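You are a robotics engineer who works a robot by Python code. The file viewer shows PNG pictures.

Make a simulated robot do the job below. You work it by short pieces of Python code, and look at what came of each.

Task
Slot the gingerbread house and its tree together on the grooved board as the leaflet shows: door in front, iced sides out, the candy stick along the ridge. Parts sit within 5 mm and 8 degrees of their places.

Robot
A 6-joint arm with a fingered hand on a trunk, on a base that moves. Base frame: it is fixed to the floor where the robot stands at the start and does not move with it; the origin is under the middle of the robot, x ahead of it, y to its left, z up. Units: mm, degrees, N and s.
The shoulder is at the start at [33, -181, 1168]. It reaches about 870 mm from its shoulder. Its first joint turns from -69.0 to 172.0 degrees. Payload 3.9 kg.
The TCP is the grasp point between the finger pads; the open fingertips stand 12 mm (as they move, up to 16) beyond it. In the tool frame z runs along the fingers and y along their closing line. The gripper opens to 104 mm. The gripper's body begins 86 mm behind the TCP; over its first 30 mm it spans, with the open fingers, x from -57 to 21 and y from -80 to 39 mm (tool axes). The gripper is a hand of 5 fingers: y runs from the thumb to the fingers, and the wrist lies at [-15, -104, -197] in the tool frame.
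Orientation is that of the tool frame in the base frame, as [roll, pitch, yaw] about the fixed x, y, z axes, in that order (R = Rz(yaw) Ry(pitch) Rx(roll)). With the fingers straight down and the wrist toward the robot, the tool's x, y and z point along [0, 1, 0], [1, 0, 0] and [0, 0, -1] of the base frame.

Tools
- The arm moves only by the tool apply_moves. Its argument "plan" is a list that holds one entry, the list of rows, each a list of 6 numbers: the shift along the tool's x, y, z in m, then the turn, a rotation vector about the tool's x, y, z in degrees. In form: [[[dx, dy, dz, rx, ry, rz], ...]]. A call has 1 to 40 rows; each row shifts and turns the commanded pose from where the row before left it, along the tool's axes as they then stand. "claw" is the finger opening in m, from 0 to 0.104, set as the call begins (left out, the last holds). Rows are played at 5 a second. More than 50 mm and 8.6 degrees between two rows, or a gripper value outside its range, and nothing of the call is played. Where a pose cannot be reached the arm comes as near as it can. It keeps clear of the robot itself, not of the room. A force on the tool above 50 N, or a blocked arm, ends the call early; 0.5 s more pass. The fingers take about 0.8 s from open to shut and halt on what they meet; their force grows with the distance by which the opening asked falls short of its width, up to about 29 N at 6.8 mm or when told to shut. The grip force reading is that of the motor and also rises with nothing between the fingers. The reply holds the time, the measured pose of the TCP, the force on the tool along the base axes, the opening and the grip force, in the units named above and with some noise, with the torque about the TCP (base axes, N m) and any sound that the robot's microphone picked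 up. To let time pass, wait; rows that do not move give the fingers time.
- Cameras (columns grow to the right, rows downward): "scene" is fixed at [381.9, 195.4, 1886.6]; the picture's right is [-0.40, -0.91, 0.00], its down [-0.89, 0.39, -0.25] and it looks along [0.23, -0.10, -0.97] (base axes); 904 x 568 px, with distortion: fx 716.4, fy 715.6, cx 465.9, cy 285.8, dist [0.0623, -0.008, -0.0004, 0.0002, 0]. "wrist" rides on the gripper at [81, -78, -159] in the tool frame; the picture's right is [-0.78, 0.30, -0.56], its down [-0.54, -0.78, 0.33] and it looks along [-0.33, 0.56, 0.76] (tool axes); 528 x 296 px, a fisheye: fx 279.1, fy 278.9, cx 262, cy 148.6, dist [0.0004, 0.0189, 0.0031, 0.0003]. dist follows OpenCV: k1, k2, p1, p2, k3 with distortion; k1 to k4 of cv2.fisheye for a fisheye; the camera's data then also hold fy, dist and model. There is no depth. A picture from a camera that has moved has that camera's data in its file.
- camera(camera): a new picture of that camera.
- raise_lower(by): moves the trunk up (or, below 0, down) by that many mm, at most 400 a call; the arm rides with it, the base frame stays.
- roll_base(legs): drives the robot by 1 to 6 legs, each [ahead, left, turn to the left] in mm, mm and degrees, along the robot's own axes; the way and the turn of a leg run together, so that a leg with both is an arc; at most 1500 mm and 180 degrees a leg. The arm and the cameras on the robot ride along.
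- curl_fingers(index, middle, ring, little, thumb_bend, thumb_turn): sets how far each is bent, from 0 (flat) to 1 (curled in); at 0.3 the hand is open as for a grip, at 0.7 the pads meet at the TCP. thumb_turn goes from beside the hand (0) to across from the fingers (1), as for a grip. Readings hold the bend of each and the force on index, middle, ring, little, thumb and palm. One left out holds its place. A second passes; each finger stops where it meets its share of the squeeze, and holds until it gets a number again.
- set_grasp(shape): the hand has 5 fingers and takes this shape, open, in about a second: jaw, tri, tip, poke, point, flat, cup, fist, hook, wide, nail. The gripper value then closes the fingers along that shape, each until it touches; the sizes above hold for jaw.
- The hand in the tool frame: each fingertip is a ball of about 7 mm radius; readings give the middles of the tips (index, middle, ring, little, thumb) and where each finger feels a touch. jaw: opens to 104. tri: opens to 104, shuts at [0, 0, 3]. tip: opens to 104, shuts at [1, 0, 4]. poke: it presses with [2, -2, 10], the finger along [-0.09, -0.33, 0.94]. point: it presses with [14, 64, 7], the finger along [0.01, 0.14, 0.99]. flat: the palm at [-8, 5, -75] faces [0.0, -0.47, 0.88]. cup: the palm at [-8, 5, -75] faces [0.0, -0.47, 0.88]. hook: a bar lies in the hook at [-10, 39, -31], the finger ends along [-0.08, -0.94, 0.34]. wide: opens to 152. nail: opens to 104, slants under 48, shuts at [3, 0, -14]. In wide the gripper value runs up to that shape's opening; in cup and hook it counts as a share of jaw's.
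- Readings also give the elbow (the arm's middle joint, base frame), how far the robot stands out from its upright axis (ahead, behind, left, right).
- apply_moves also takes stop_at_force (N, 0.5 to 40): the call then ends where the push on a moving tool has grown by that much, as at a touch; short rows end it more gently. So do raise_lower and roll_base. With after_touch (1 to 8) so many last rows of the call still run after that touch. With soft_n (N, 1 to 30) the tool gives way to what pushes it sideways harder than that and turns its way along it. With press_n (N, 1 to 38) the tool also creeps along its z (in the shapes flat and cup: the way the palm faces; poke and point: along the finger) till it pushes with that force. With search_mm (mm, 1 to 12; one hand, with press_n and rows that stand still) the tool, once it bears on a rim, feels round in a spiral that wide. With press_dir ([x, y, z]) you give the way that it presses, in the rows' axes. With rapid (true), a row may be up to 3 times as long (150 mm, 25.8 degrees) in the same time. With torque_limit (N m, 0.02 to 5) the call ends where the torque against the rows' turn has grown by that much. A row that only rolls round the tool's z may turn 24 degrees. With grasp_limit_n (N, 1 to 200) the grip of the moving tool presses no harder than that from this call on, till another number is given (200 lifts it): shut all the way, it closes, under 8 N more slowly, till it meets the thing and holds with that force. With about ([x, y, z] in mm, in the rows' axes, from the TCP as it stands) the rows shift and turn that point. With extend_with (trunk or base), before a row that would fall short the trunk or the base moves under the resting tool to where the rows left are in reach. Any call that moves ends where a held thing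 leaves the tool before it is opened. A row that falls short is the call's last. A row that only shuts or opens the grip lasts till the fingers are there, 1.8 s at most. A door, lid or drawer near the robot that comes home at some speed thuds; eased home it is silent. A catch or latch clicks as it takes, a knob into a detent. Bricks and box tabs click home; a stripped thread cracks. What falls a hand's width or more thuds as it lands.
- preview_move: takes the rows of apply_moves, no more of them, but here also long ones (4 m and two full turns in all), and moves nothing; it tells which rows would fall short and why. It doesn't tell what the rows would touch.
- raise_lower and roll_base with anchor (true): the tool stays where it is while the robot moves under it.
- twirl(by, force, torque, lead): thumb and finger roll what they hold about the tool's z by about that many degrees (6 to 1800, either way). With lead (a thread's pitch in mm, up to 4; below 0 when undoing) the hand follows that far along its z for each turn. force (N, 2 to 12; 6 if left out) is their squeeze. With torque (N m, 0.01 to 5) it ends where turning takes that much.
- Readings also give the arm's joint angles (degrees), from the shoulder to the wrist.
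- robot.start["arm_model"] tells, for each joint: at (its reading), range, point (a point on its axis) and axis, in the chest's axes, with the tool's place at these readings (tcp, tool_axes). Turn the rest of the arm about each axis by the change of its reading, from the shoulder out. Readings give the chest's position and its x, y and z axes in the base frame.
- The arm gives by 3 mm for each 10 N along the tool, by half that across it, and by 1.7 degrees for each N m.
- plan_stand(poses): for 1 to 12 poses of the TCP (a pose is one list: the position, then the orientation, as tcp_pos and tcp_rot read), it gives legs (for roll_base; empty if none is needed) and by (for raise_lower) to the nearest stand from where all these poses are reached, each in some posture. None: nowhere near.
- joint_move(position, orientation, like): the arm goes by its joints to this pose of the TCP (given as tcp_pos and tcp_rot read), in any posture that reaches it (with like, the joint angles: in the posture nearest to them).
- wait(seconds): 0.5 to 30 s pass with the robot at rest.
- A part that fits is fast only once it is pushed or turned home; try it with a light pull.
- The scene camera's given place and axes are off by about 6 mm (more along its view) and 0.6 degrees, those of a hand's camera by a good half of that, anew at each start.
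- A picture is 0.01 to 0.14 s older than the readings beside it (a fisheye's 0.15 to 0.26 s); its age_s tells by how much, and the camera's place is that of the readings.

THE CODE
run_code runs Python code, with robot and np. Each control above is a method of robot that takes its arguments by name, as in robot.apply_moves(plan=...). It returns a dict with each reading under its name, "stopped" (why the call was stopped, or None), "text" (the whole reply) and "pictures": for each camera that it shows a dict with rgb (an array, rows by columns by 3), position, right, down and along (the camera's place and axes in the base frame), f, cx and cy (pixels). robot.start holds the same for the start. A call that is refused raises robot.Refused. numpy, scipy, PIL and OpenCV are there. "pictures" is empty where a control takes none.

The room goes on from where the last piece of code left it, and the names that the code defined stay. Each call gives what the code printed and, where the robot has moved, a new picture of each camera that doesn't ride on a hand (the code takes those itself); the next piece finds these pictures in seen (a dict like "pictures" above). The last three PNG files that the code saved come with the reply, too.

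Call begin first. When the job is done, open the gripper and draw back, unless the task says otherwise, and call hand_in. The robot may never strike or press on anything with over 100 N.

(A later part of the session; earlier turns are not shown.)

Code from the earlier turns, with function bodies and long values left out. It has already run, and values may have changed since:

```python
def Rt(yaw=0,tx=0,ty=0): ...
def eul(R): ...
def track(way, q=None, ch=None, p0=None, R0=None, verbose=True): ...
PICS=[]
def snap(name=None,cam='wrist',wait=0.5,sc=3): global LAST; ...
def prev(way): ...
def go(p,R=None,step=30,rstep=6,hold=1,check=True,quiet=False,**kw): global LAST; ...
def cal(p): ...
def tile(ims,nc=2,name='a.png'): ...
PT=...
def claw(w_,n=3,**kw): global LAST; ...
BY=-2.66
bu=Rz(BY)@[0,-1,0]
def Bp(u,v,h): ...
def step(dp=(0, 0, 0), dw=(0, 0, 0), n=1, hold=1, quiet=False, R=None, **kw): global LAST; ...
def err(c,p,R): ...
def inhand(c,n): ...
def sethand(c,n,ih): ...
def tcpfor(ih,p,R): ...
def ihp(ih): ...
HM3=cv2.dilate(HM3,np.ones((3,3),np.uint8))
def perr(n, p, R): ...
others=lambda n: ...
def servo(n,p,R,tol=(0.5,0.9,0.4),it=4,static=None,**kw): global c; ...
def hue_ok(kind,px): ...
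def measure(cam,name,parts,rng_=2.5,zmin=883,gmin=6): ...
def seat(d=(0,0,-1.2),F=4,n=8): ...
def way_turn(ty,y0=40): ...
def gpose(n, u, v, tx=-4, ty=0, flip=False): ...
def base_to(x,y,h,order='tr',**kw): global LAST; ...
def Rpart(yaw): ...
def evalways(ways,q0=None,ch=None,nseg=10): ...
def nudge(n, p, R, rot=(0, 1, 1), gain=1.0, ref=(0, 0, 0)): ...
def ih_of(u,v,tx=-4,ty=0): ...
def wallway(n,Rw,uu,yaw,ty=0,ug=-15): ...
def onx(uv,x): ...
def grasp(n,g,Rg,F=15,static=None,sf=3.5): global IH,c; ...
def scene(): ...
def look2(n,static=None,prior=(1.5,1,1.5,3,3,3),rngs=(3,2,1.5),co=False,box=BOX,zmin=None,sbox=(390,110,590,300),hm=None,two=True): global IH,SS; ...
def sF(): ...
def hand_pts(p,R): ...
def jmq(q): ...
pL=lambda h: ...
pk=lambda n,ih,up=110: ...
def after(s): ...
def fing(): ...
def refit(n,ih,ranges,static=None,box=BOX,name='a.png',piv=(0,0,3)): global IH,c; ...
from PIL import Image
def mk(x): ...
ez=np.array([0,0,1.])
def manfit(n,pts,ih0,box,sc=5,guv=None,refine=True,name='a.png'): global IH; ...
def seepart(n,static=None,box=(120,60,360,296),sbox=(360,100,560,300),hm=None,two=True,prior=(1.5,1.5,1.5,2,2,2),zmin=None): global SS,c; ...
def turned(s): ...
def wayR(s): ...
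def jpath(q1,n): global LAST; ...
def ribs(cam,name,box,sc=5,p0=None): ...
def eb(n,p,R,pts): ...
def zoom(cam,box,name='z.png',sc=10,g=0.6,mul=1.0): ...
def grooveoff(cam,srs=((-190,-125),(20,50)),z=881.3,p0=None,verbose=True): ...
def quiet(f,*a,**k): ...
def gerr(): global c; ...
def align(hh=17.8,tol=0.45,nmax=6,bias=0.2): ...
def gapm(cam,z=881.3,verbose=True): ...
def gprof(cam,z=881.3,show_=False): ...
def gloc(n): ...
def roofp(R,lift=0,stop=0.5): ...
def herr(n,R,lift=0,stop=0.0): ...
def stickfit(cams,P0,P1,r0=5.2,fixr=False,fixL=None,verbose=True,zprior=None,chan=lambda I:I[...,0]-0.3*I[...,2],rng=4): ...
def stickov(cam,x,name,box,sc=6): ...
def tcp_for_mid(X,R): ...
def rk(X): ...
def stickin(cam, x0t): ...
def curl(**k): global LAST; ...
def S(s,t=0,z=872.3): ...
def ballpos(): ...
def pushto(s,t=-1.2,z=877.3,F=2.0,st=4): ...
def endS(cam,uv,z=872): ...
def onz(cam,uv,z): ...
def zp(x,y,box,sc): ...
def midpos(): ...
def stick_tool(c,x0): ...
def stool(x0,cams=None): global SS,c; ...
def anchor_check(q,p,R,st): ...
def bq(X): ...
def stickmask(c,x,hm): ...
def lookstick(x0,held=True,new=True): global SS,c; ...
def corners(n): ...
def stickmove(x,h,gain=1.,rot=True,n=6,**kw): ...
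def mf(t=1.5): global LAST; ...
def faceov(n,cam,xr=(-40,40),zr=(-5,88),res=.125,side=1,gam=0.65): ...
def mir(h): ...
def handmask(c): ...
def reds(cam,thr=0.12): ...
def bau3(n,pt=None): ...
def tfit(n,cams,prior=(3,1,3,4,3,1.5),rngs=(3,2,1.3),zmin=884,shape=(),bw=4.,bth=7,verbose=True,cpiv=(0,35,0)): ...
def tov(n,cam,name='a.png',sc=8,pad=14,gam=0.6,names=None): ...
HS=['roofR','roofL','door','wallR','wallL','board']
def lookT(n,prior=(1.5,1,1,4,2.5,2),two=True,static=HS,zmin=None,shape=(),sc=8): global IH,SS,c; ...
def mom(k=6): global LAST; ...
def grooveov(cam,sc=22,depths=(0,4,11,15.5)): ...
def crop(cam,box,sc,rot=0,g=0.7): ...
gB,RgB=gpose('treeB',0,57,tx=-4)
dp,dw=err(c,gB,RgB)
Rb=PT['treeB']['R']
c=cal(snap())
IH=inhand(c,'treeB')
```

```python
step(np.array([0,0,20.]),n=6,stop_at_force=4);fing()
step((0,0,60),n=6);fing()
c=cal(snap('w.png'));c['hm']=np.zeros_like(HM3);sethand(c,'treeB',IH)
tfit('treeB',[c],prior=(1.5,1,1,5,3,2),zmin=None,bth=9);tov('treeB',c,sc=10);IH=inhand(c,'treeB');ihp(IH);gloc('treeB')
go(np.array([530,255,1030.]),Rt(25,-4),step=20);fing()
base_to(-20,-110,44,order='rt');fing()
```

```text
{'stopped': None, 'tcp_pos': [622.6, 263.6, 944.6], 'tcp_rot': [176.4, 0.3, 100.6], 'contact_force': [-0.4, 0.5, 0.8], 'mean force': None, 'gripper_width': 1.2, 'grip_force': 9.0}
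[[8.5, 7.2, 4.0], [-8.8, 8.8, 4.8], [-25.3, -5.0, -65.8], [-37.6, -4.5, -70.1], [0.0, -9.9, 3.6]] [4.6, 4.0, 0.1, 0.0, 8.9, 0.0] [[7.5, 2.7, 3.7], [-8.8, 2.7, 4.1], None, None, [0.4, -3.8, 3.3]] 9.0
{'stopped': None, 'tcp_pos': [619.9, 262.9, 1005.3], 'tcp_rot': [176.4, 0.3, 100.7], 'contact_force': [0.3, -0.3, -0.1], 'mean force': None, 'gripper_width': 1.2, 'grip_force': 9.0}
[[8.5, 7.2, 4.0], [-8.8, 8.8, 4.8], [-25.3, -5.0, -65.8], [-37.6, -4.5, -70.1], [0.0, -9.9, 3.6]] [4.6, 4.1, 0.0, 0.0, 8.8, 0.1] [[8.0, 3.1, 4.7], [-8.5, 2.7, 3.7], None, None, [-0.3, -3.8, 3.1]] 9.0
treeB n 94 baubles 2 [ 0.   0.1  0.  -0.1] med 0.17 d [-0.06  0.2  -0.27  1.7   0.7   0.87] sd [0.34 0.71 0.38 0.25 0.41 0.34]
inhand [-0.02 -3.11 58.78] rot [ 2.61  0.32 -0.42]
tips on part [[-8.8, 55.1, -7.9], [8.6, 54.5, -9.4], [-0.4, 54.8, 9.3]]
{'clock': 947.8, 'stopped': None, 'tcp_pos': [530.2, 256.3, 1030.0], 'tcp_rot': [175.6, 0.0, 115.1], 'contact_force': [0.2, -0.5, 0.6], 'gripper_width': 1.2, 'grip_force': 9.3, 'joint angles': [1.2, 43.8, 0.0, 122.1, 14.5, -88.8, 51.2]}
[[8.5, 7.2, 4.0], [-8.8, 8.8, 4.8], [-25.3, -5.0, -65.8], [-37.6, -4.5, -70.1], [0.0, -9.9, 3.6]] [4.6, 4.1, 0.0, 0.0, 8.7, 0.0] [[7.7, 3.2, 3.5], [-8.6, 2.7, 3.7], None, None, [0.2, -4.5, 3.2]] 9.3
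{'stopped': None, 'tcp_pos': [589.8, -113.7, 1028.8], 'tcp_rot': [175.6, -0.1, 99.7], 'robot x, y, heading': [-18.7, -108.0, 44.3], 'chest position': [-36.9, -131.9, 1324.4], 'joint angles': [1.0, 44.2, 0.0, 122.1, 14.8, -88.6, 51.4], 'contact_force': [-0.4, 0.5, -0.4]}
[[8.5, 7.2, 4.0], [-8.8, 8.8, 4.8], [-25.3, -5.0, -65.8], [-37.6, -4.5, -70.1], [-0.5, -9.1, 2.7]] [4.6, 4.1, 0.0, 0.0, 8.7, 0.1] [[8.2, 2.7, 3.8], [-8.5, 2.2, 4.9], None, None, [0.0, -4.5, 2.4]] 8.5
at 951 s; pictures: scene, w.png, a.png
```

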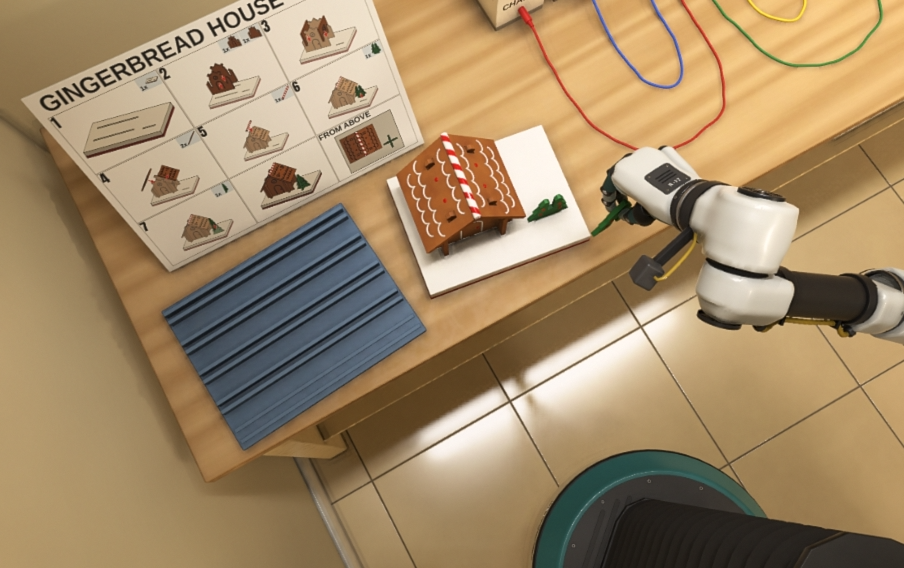

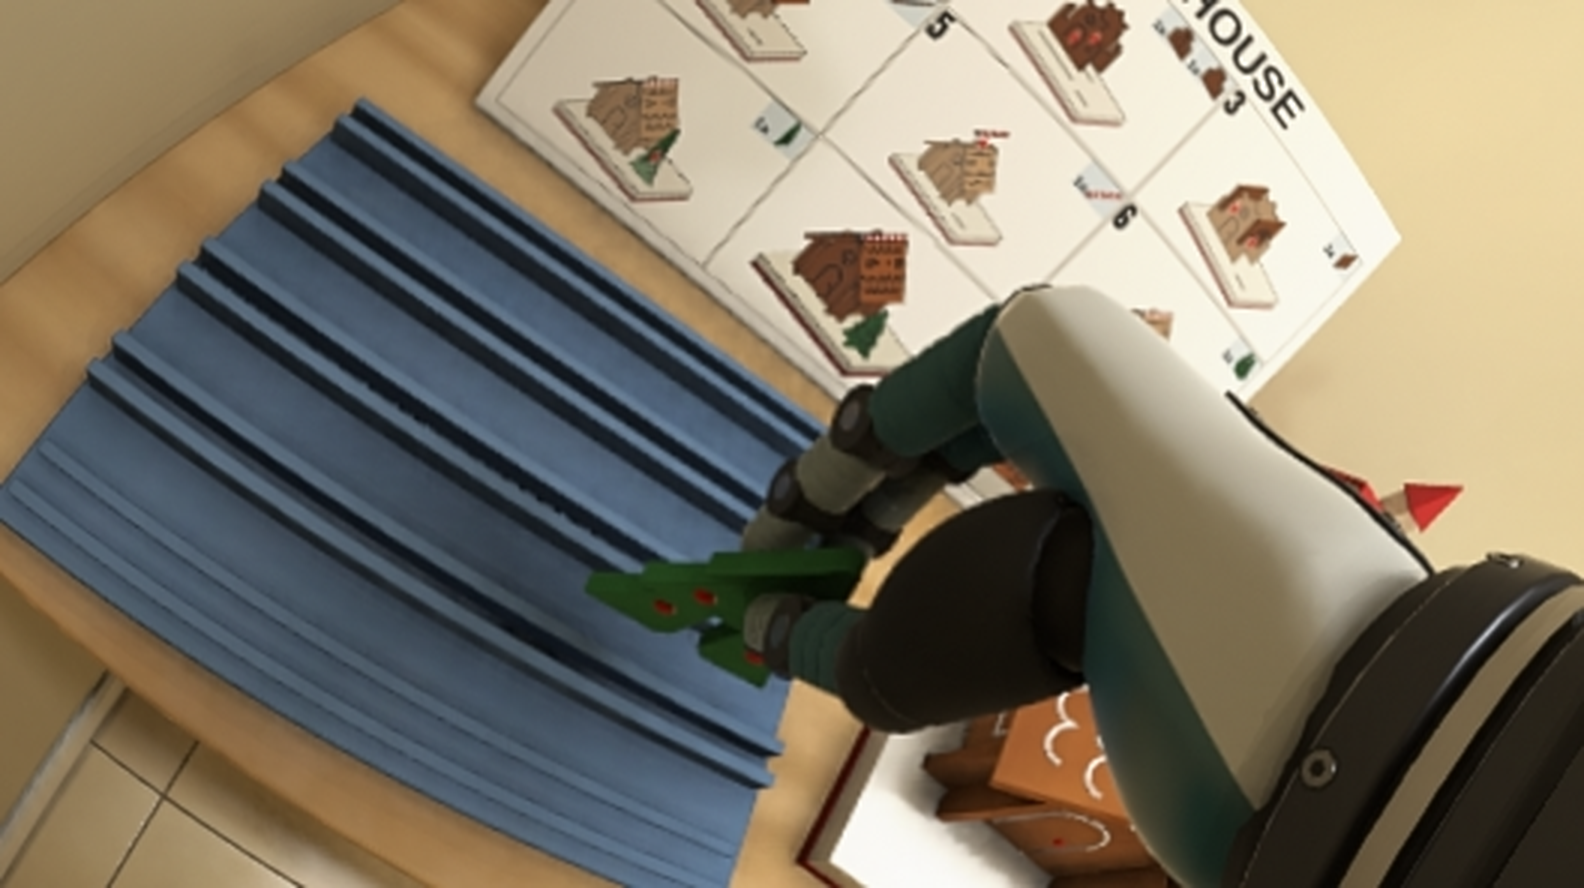

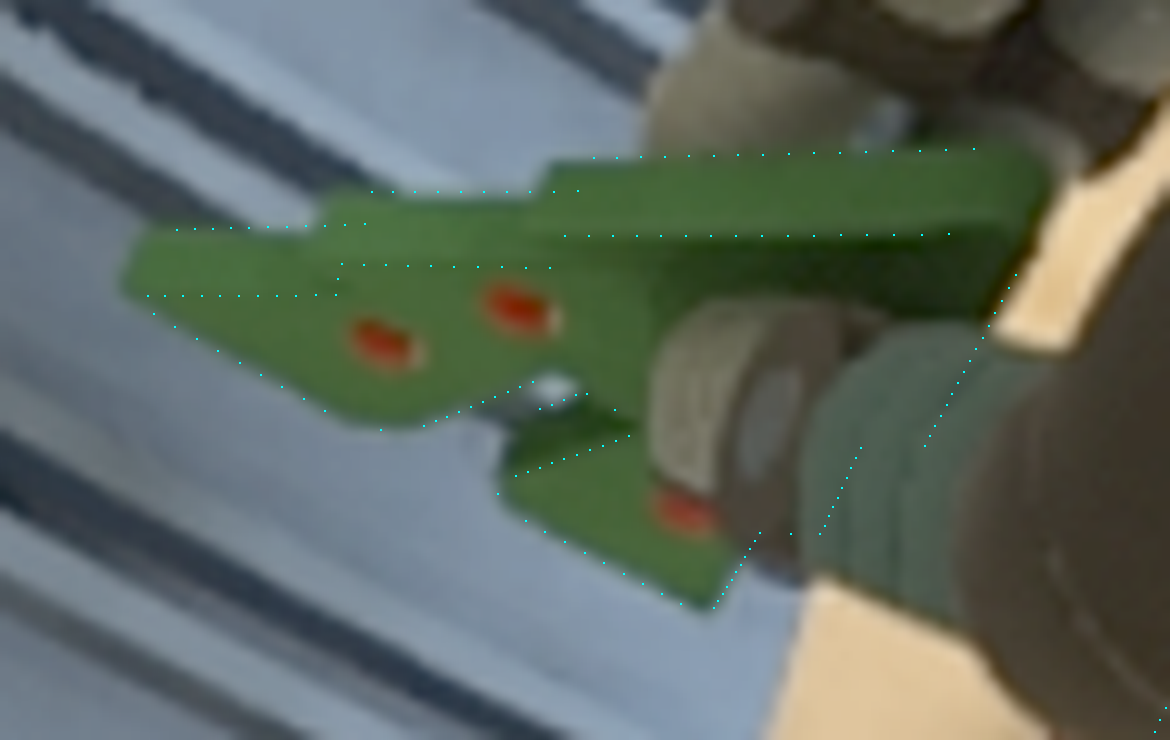

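```python
pTB=PT['treeA']['p']+13.7*ez;RTB=Rpart(BY+90)
pQ,RQ=tcpfor(IH,pTB,RTB);print(pQ,eul(RQ))
wayQ=[(np.array([630,-95,1035.]),Rt(50,-4)),(pQ+88*ez,RQ),(pQ+72*ez,RQ),(pQ,RQ)]
track(wayQ);print(prev(wayQ)['text'][:120])
go(*wayQ[0],step=15,rstep=5,quiet=True);go(*wayQ[1],step=15,rstep=5,quiet=True);go(*wayQ[2],step=6,stop_at_force=2.5);fing()
HS2=HS+['treeA']
lookT('treeB',static=HS2,prior=(1.5,1,1,4,2.5,2));perr('treeB',pTB,RTB)
```

```text
[659.53 -63.3  942.65] [177.39   0.31 176.91]
[ 630.  -95. 1035.] margin 24 err 0.0 [  3.  61. 109.  55. -62.  12.]
[ 659.53  -63.3  1030.65] margin 28 err 0.0 [ 32.  45.  80.  71. -87. -44.]
[ 659.53  -63.3  1014.65] margin 28 err 0.0 [ 31.  44.  79.  70. -86. -46.]
[659.53 -63.3  942.65] margin 32 err 0.0 [ 29.  40.  71.  67. -80. -54.]
every row is in reach
fingertips at the last pose, as now bent (base frame): [[649.0, -55.0, 940.0], [667.0, -56.0, 940.
{'clock': 958.6, 'stopped': None, 'tcp_pos': [660.1, -64.8, 1015.3], 'tcp_rot': [177.4, 0.2, 177.0], 'contact_force': [-0.1, 0.3, -0.1], 'gripper_width': 1.3, 'grip_force': 9.8, 'joint angles': [30.3, 45.2, 0.0, 81.1, 70.8, -85.9, -44.6]}
[[8.5, 7.2, 4.0], [-8.8, 8.8, 4.8], [-24.8, -3.5, -65.6], [-37.6, -4.5, -70.1], [-0.5, -9.1, 2.7]] [4.7, 4.7, 0.0, 0.0, 9.4, 0.0] [[7.2, 3.1, 4.2], [-8.7, 3.4, 4.3], None, None, [0.6, -3.8, 3.6]] 9.8
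locate n 365 med 0.31 d [-2.14 -0.4   1.02 -0.03 -0.09  0.34] tcp [ 658.74  -63.12 1014.52] vs read [-1.26  1.58 -0.98] [-0.06 -0.25  0.2 ]
treeB n 139 baubles 2 [ 0.1 -0.  -0.2  0. ] med 0.29 d [-0.61  1.36  0.42 -0.7   1.4  -0.58] sd [0.13 0.27 0.13 0.22 0.35 0.3 ]
inhand [ 0.92 -3.91 57.37] rot [ 3.31  0.93 -1.81]
part err uvn [-1.51 73.24  0.77] rot [-0.76  1.69 -0.34]
at 959 s; pictures: scene, w.png, a.png, b.png
```

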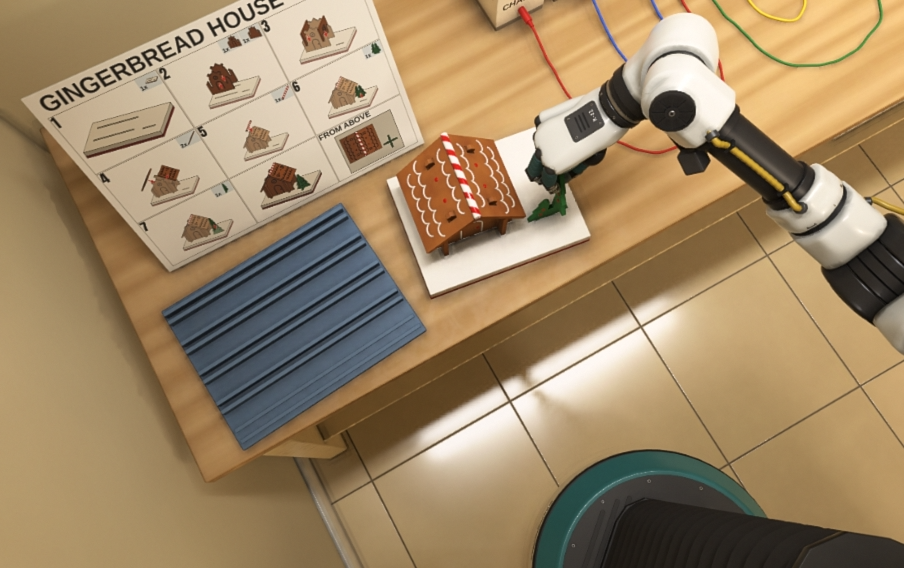

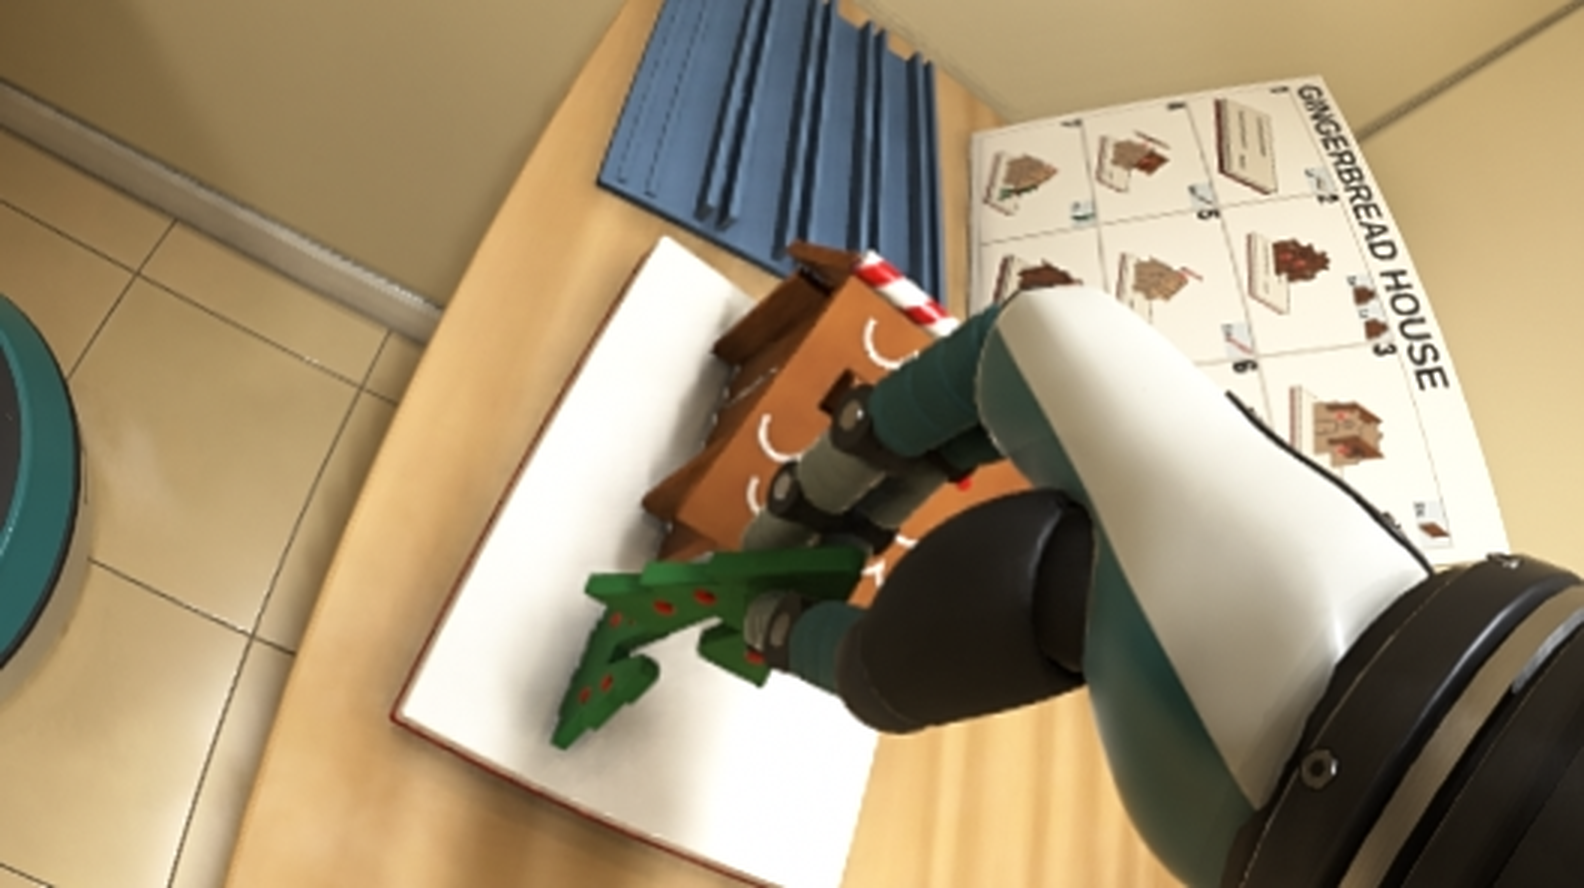

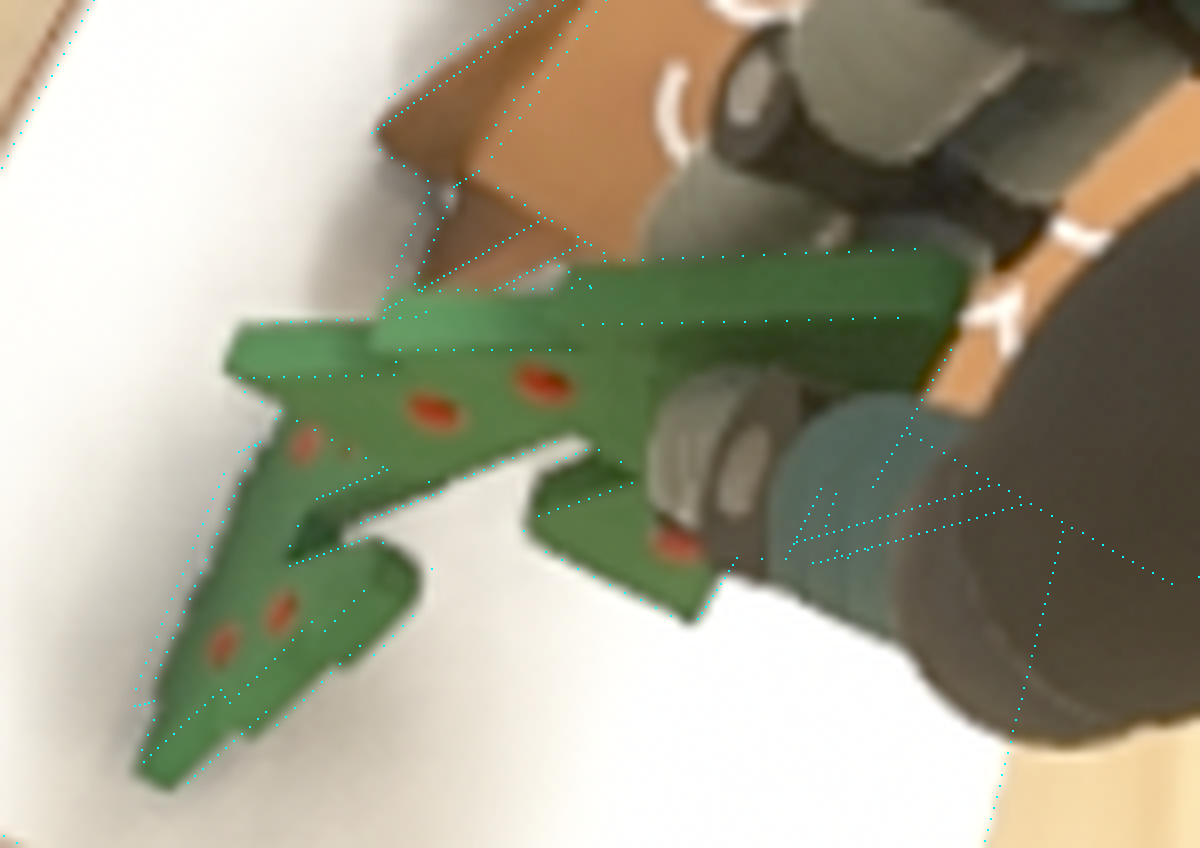

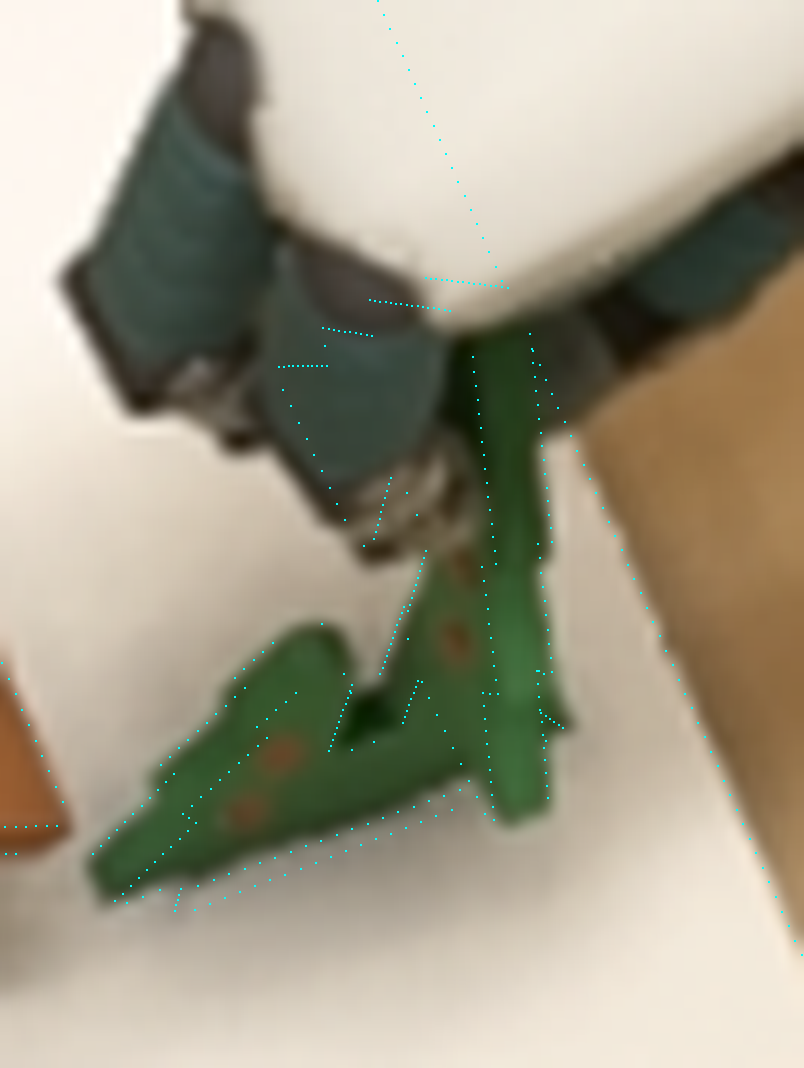

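```python
nudge('treeB',pTB+66*ez,RTB,rot=(1,1,1),gain=0.7,ref=(0,15,0))
lookT('treeB',static=HS2,prior=(1.5,1,1,4,2.5,2));e,a=perr('treeB',pTB,RTB)
step(RTB@[-e[0],0,-e[2]]*0.8-(e[1]-38)*ez,n=8,stop_at_force=2);mf(0.6)
lookT('treeB',static=HS2,prior=(1.5,1,1,4,2.5,2));e,a=perr('treeB',pTB,RTB)
```

```text
locate n 392 med 0.3 d [-2.64  0.04  1.43 -0.15 -0.16  0.31] tcp [ 660.42  -63.   1007.77] vs read [-0.18  1.1  -1.93] [ 0.06 -0.27  0.18]
treeB n 141 baubles 2 [ 0.1 -0.  -0.1  0. ] med 0.34 d [-0.09  0.23  0.08 -0.04  0.01  0.01] sd [0.14 0.28 0.14 0.23 0.35 0.31]
inhand [ 1.   -4.01 57.13] rot [ 3.35  0.92 -1.82]
part err uvn [ 0.28 66.71 -0.04] rot [-0.08  0.49 -0.11]
{'stopped': None, 'tcp_pos': [658.7, -65.0, 978.3], 'tcp_rot': [176.8, 0.5, 175.8], 'contact_force': [0.1, 0.8, -0.3], 'mean force': None, 'gripper_width': 2.0, 'grip_force': 8.9}
[658.6, -64.9, 978.3] F [0.14, -0.03, -0.08] [4.9, 4.4, 0.0, 0.0, 9.3, 0.0] [[9.3, 3.0, 4.4], [-8.7, 2.9, 4.1], None, None, [0.0, -3.6, 2.8]]
locate n 397 med 0.34 d [-1.58 -1.41  2.09  0.1  -0.37  0.35] tcp [659.98 -62.89 977.99] vs read [ 1.28  2.01 -0.41] [-0.05 -0.52  0.02]
treeB n 141 baubles 2 [ 0.2 -0.1 -0.3 -0. ] med 0.24 d [-0.41  0.65  0.19 -0.08 -1.32  0.25] sd [0.14 0.26 0.14 0.21 0.35 0.24]
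inhand [ 1.24 -4.23 56.46] rot [ 3.44  0.64 -0.51]
part err uvn [-0.16 37.58  0.21] rot [-0.26 -0.99  0.4 ]
at 964 s; pictures: scene, w.png, a.png, b.png
```

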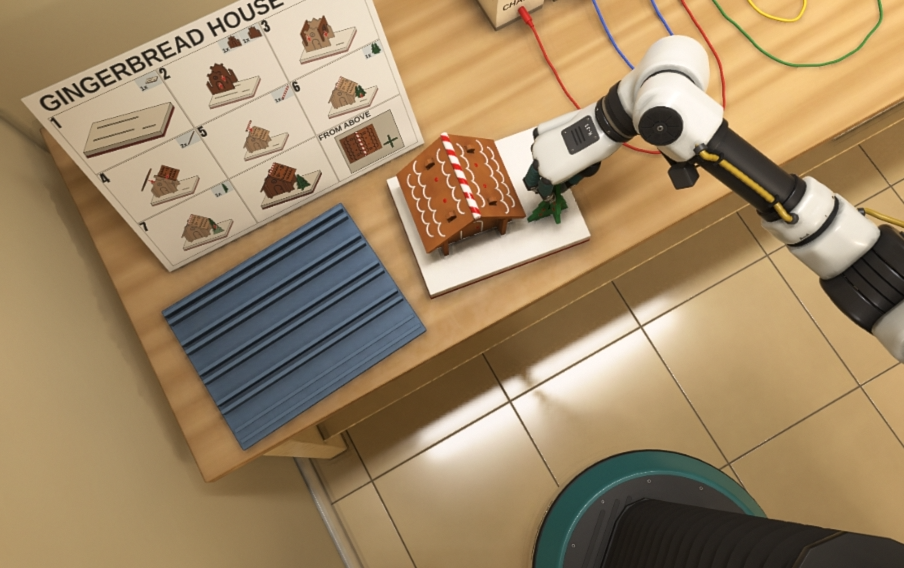

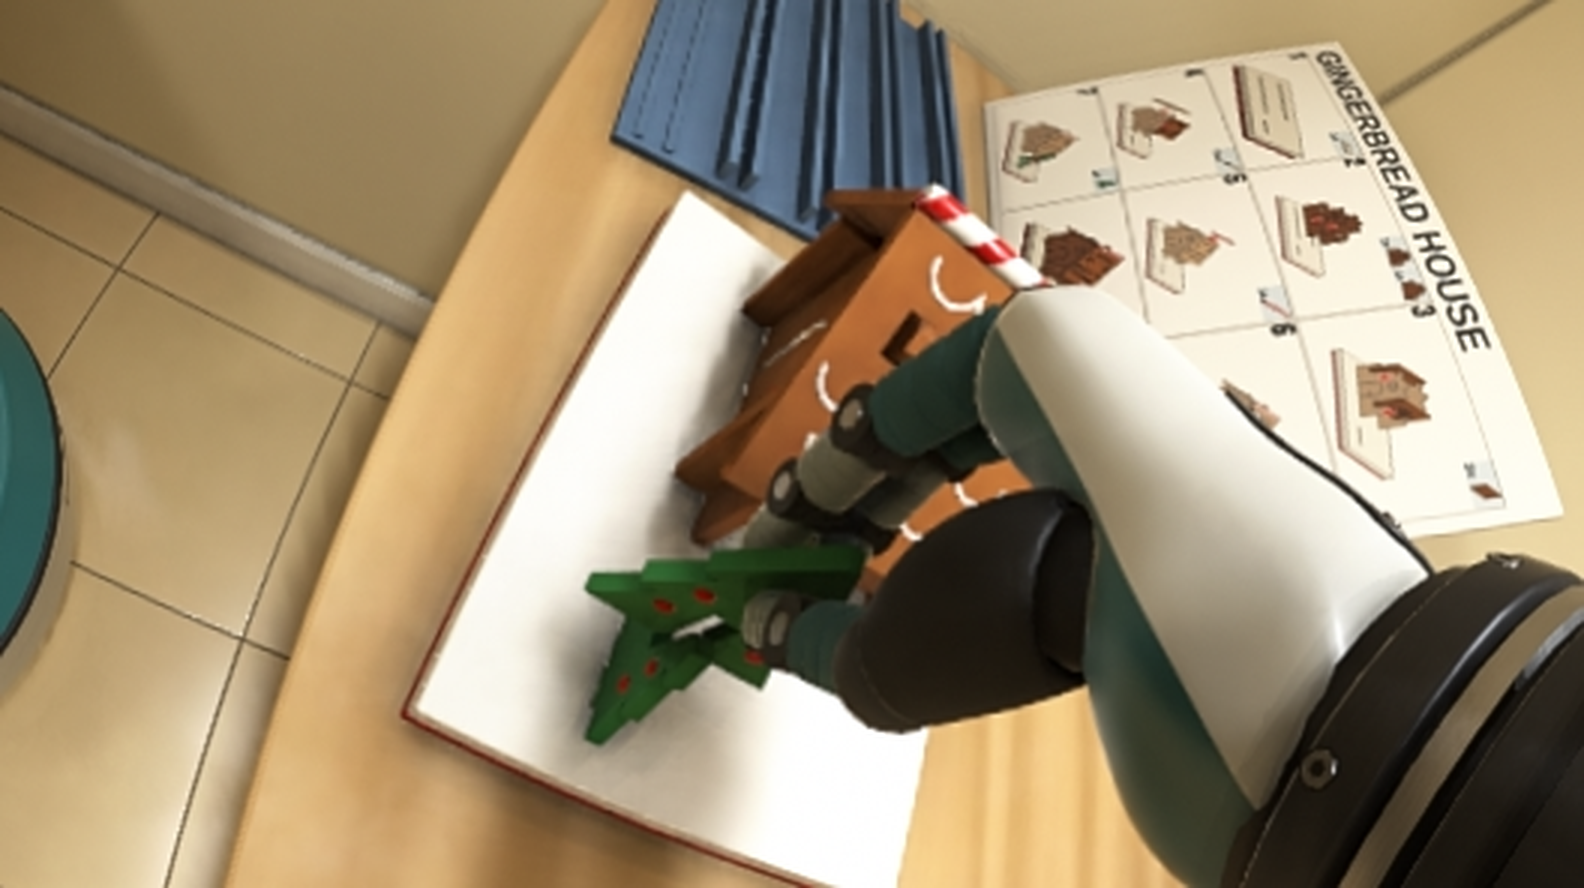

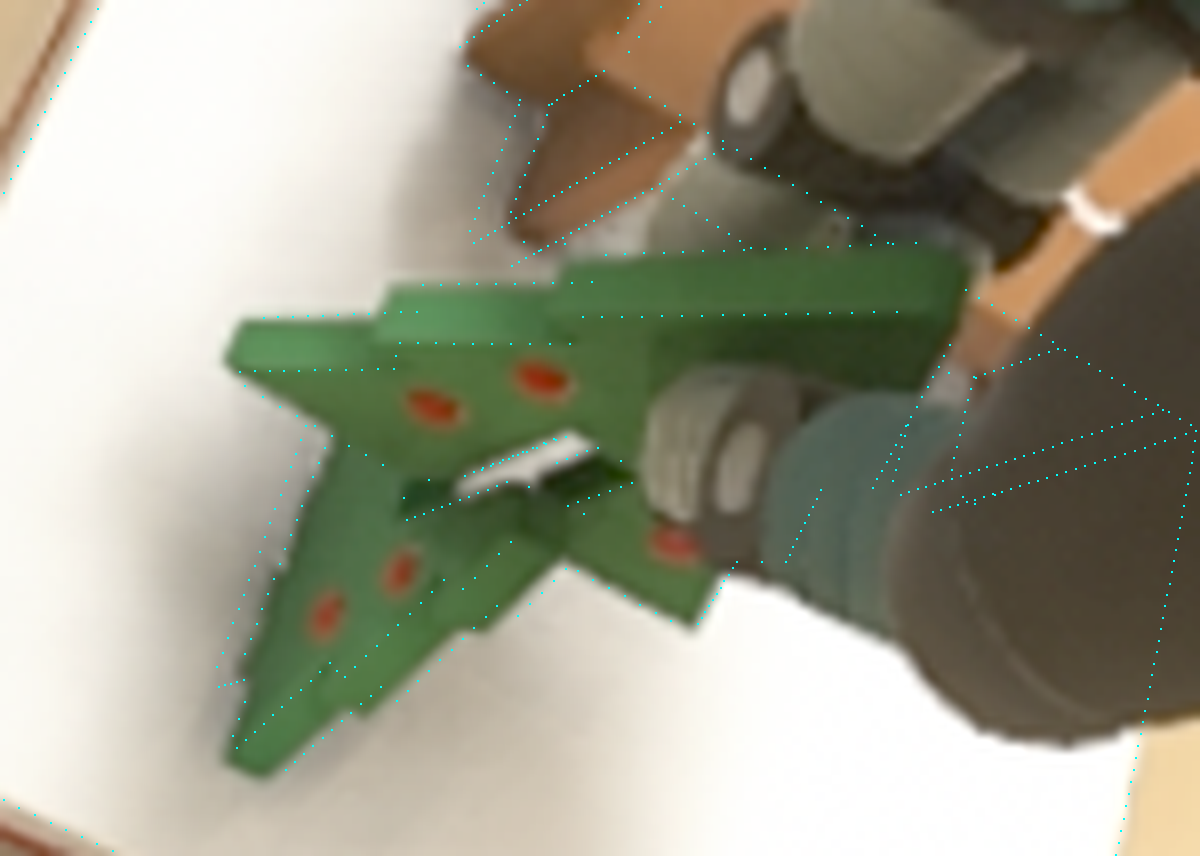

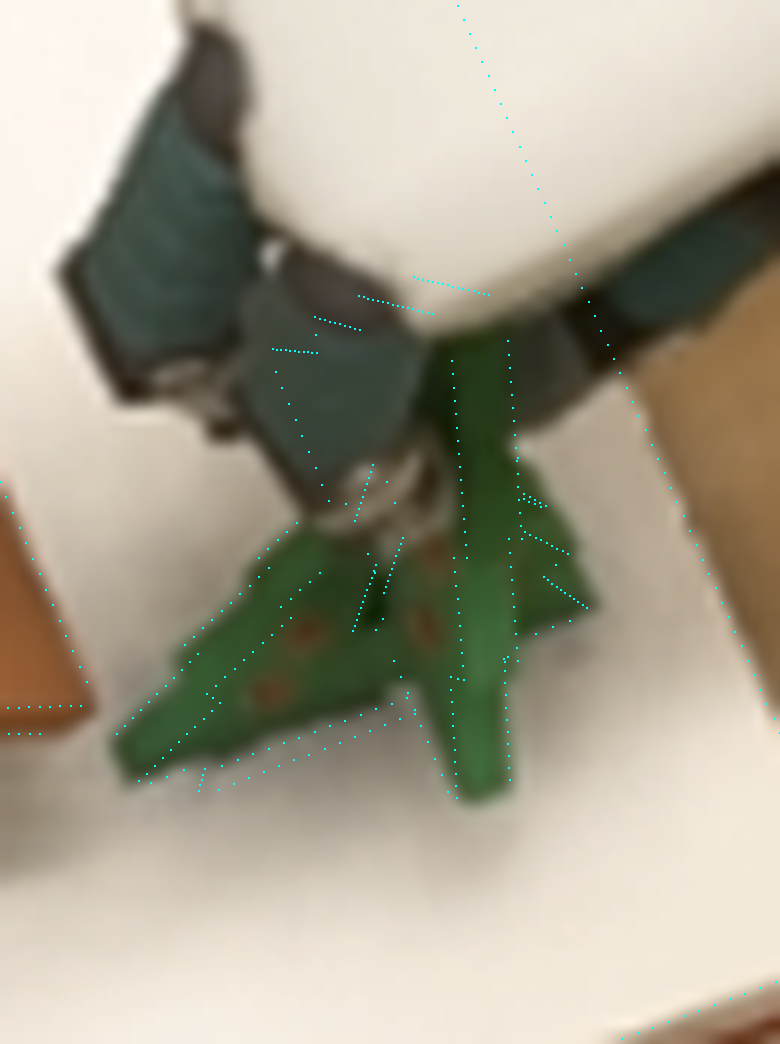

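```python
step(-17*ez,(0,0,0.5),n=12,stop_at_force=2);mf(0.6)
lookT('treeB',static=HS2,prior=(1.5,1,1,4,2.5,2));e,a=perr('treeB',pTB,RTB)
```

```text
{'stopped': None, 'tcp_pos': [659.7, -63.5, 964.1], 'tcp_rot': [176.8, 0.5, 175.8], 'contact_force': [0.3, 1.0, 0.7], 'mean force': None, 'gripper_width': 2.0, 'grip_force': 8.3}
[660.1, -64.9, 963.3] F [0.02, 0.12, 0.01] [4.8, 4.5, 0.0, 0.0, 9.5, 0.1] [[9.1, 3.4, 3.7], [-9.2, 3.8, 4.6], None, None, [-0.1, -3.4, 2.9]]
locate n 408 med 0.41 d [-2.38 -1.15  2.47  0.11 -0.42  0.3 ] tcp [659.96 -63.15 961.6 ] vs read [-0.14  1.75 -1.8 ] [ 0.11 -0.5   0.01]
treeB n 133 baubles 2 [ 0.2 -0.2 -0.1 -0.2] med 0.28 d [0.03 0.21 0.15 0.03 0.32 0.08] sd [0.14 0.27 0.16 0.22 0.41 0.25]
inhand [ 1.16 -4.34 56.25] rot [ 3.41  0.56 -0.83]
part err uvn [-0.21 21.4   0.54] rot [-0.18 -0.19  0.36]
at 968 s; pictures: scene, w.png, a.png, b.png
```

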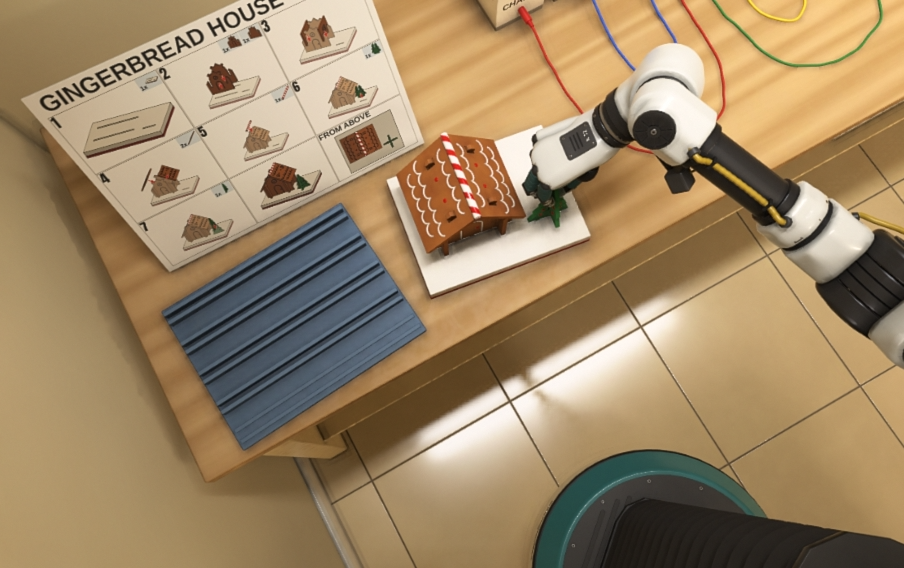

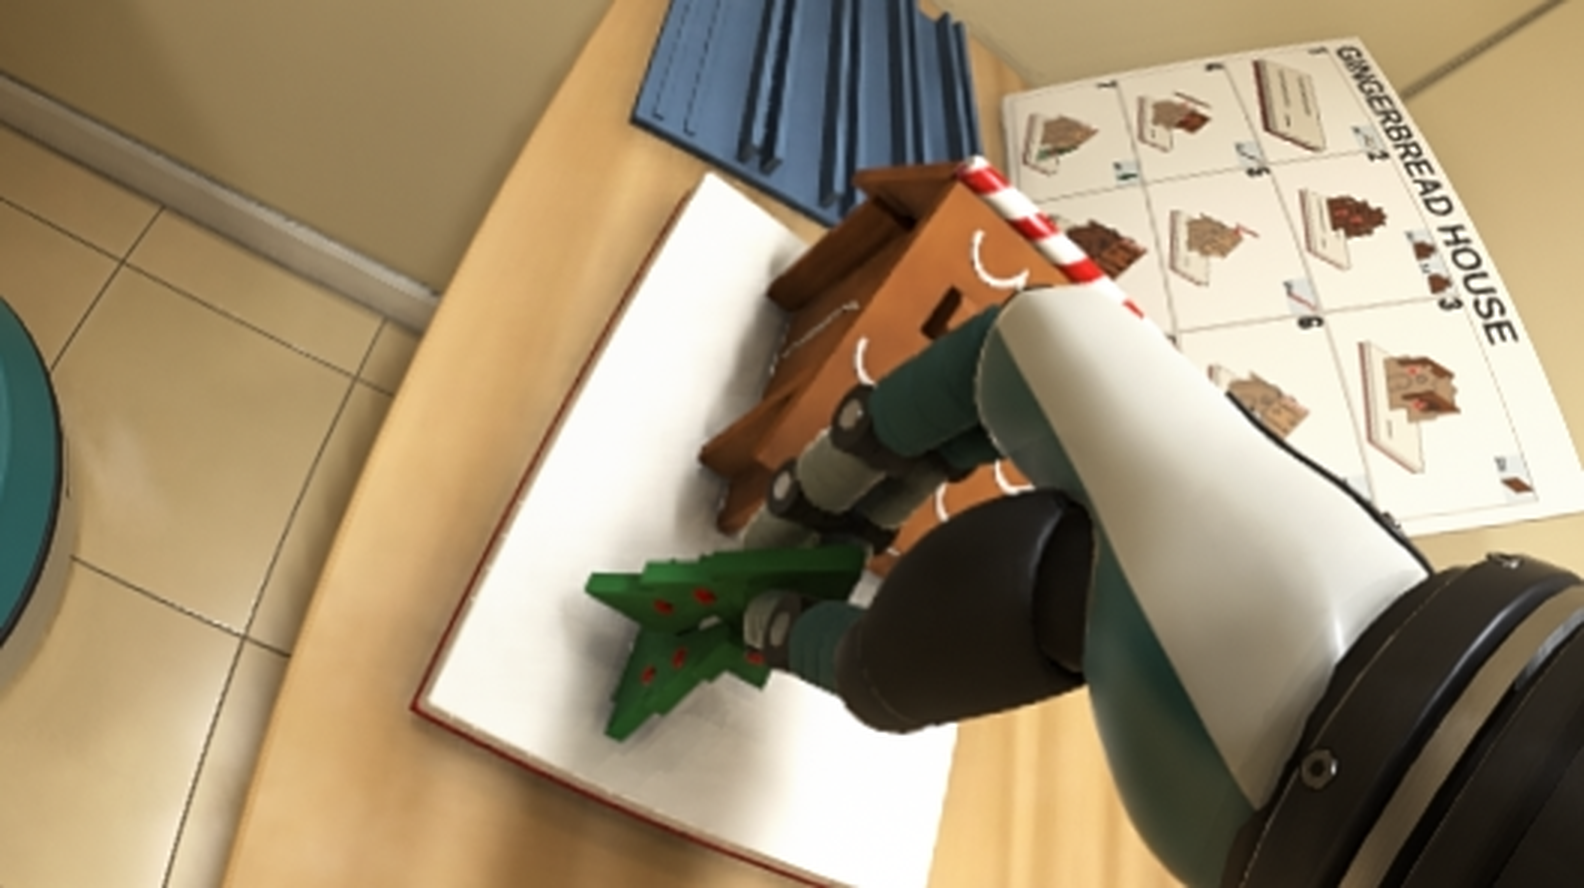

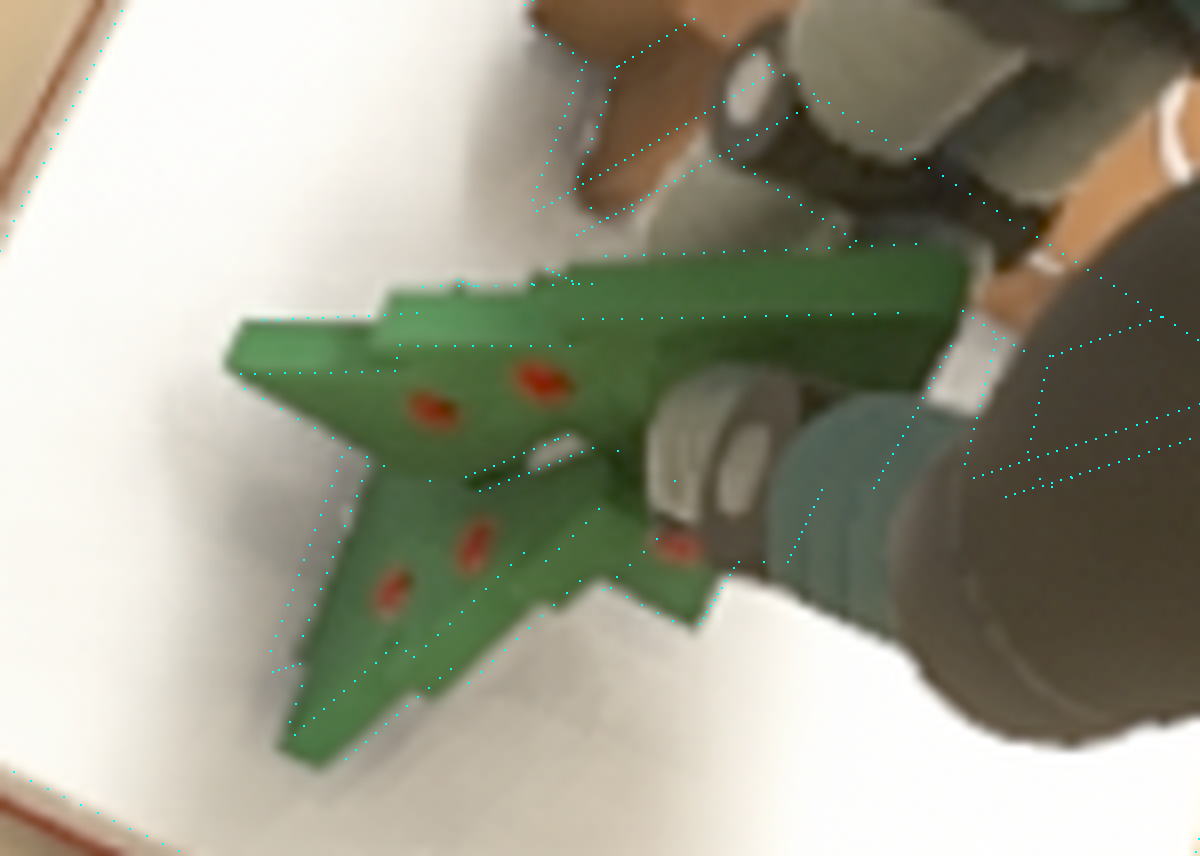

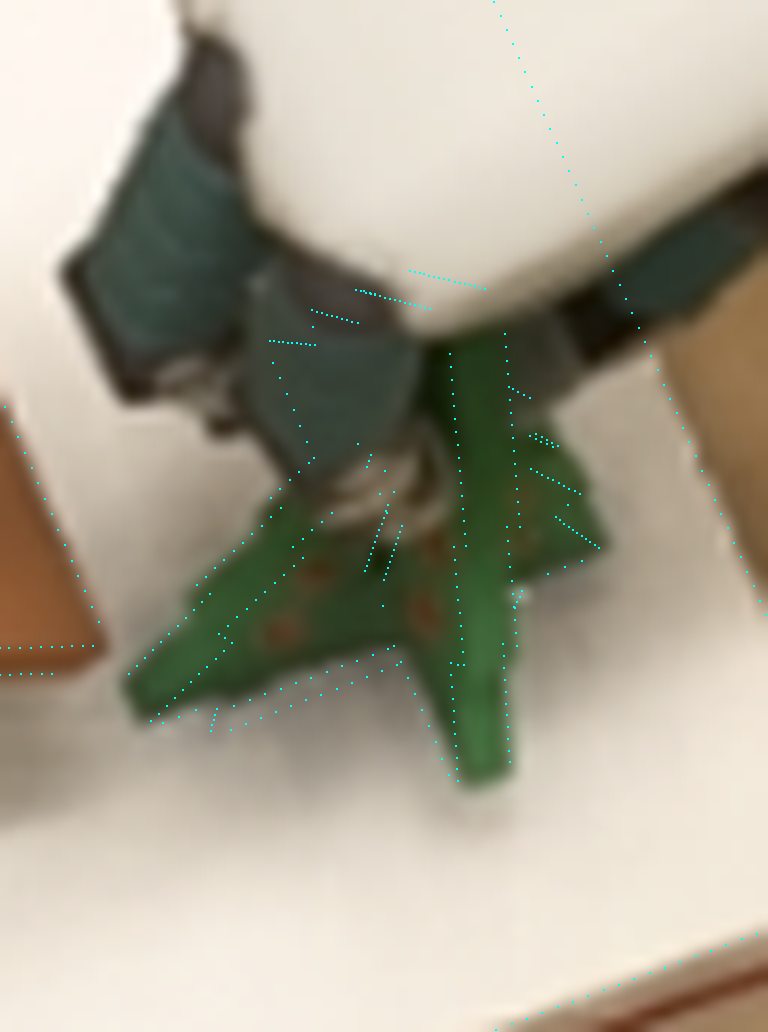

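```python
for i in range(7):
    step(-1.3*ez-(0.3*bu if i==0 else 0),n=1,hold=1,quiet=True,stop_at_force=3);f=mf(0.6)
    if f[2]>0.6 or np.linalg.norm(f[:2])>1.2: break
lookT('treeB',static=HS2,prior=(1.5,1,1,4,2.5,2));e,a=perr('treeB',pTB,RTB)
```

```text
[661.2, -64.0, 961.9] F [0.14, 0.04, -0.19] [4.8, 4.6, 0.0, 0.0, 9.4, 0.0] [[9.0, 2.9, 4.1], [-8.7, 3.0, 4.0], None, None, [0.0, -4.2, 3.2]]
[660.1, -64.3, 960.8] F [-0.31, -0.28, 0.1] [4.8, 4.7, 0.0, 0.0, 9.4, 0.0] [[8.8, 2.0, 3.9], [-8.1, 3.2, 4.3], None, None, [0.6, -4.1, 2.8]]
[661.0, -63.3, 961.1] F [-0.09, 0.11, -0.06] [4.9, 4.6, 0.1, 0.0, 9.5, 0.0] [[8.9, 2.7, 4.2], [-8.5, 3.1, 5.0], None, None, [0.2, -4.5, 3.0]]
[658.9, -64.6, 956.4] F [-0.25, 0.06, -0.17] [4.8, 4.5, 0.0, 0.1, 9.3, 0.0] [[9.2, 3.0, 3.6], [-9.1, 3.2, 3.9], None, None, [-0.1, -3.9, 3.2]]
[660.9, -63.1, 956.9] F [-0.17, -0.14, 1.61] [4.7, 4.5, 0.0, 0.1, 10.9, 0.0] [[9.2, 3.3, 5.3], [-8.9, 3.1, 4.3], None, None, [-0.1, -4.9, 5.1]]
locate n 395 med 0.29 d [ 0.13 -0.31  0.95  0.01  0.15 -0.1 ] tcp [660.56 -62.94 956.45] vs read [-0.34  0.16 -0.45] [0.02 0.19 0.05]
treeB n 130 baubles 2 [ 0.2 -0.2 -0.1 -0.2] med 0.25 d [ 0.08 -0.14 -0.05 -0.01 -0.22  0.03] sd [0.14 0.26 0.16 0.22 0.41 0.25]
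inhand [ 1.06 -4.31 56.39] rot [ 3.42  0.53 -0.61]
part err uvn [-0.21 16.12  0.39] rot [-0.31 -0.47 -0.31]
at 975 s; pictures: scene, w.png, a.png, b.png
```

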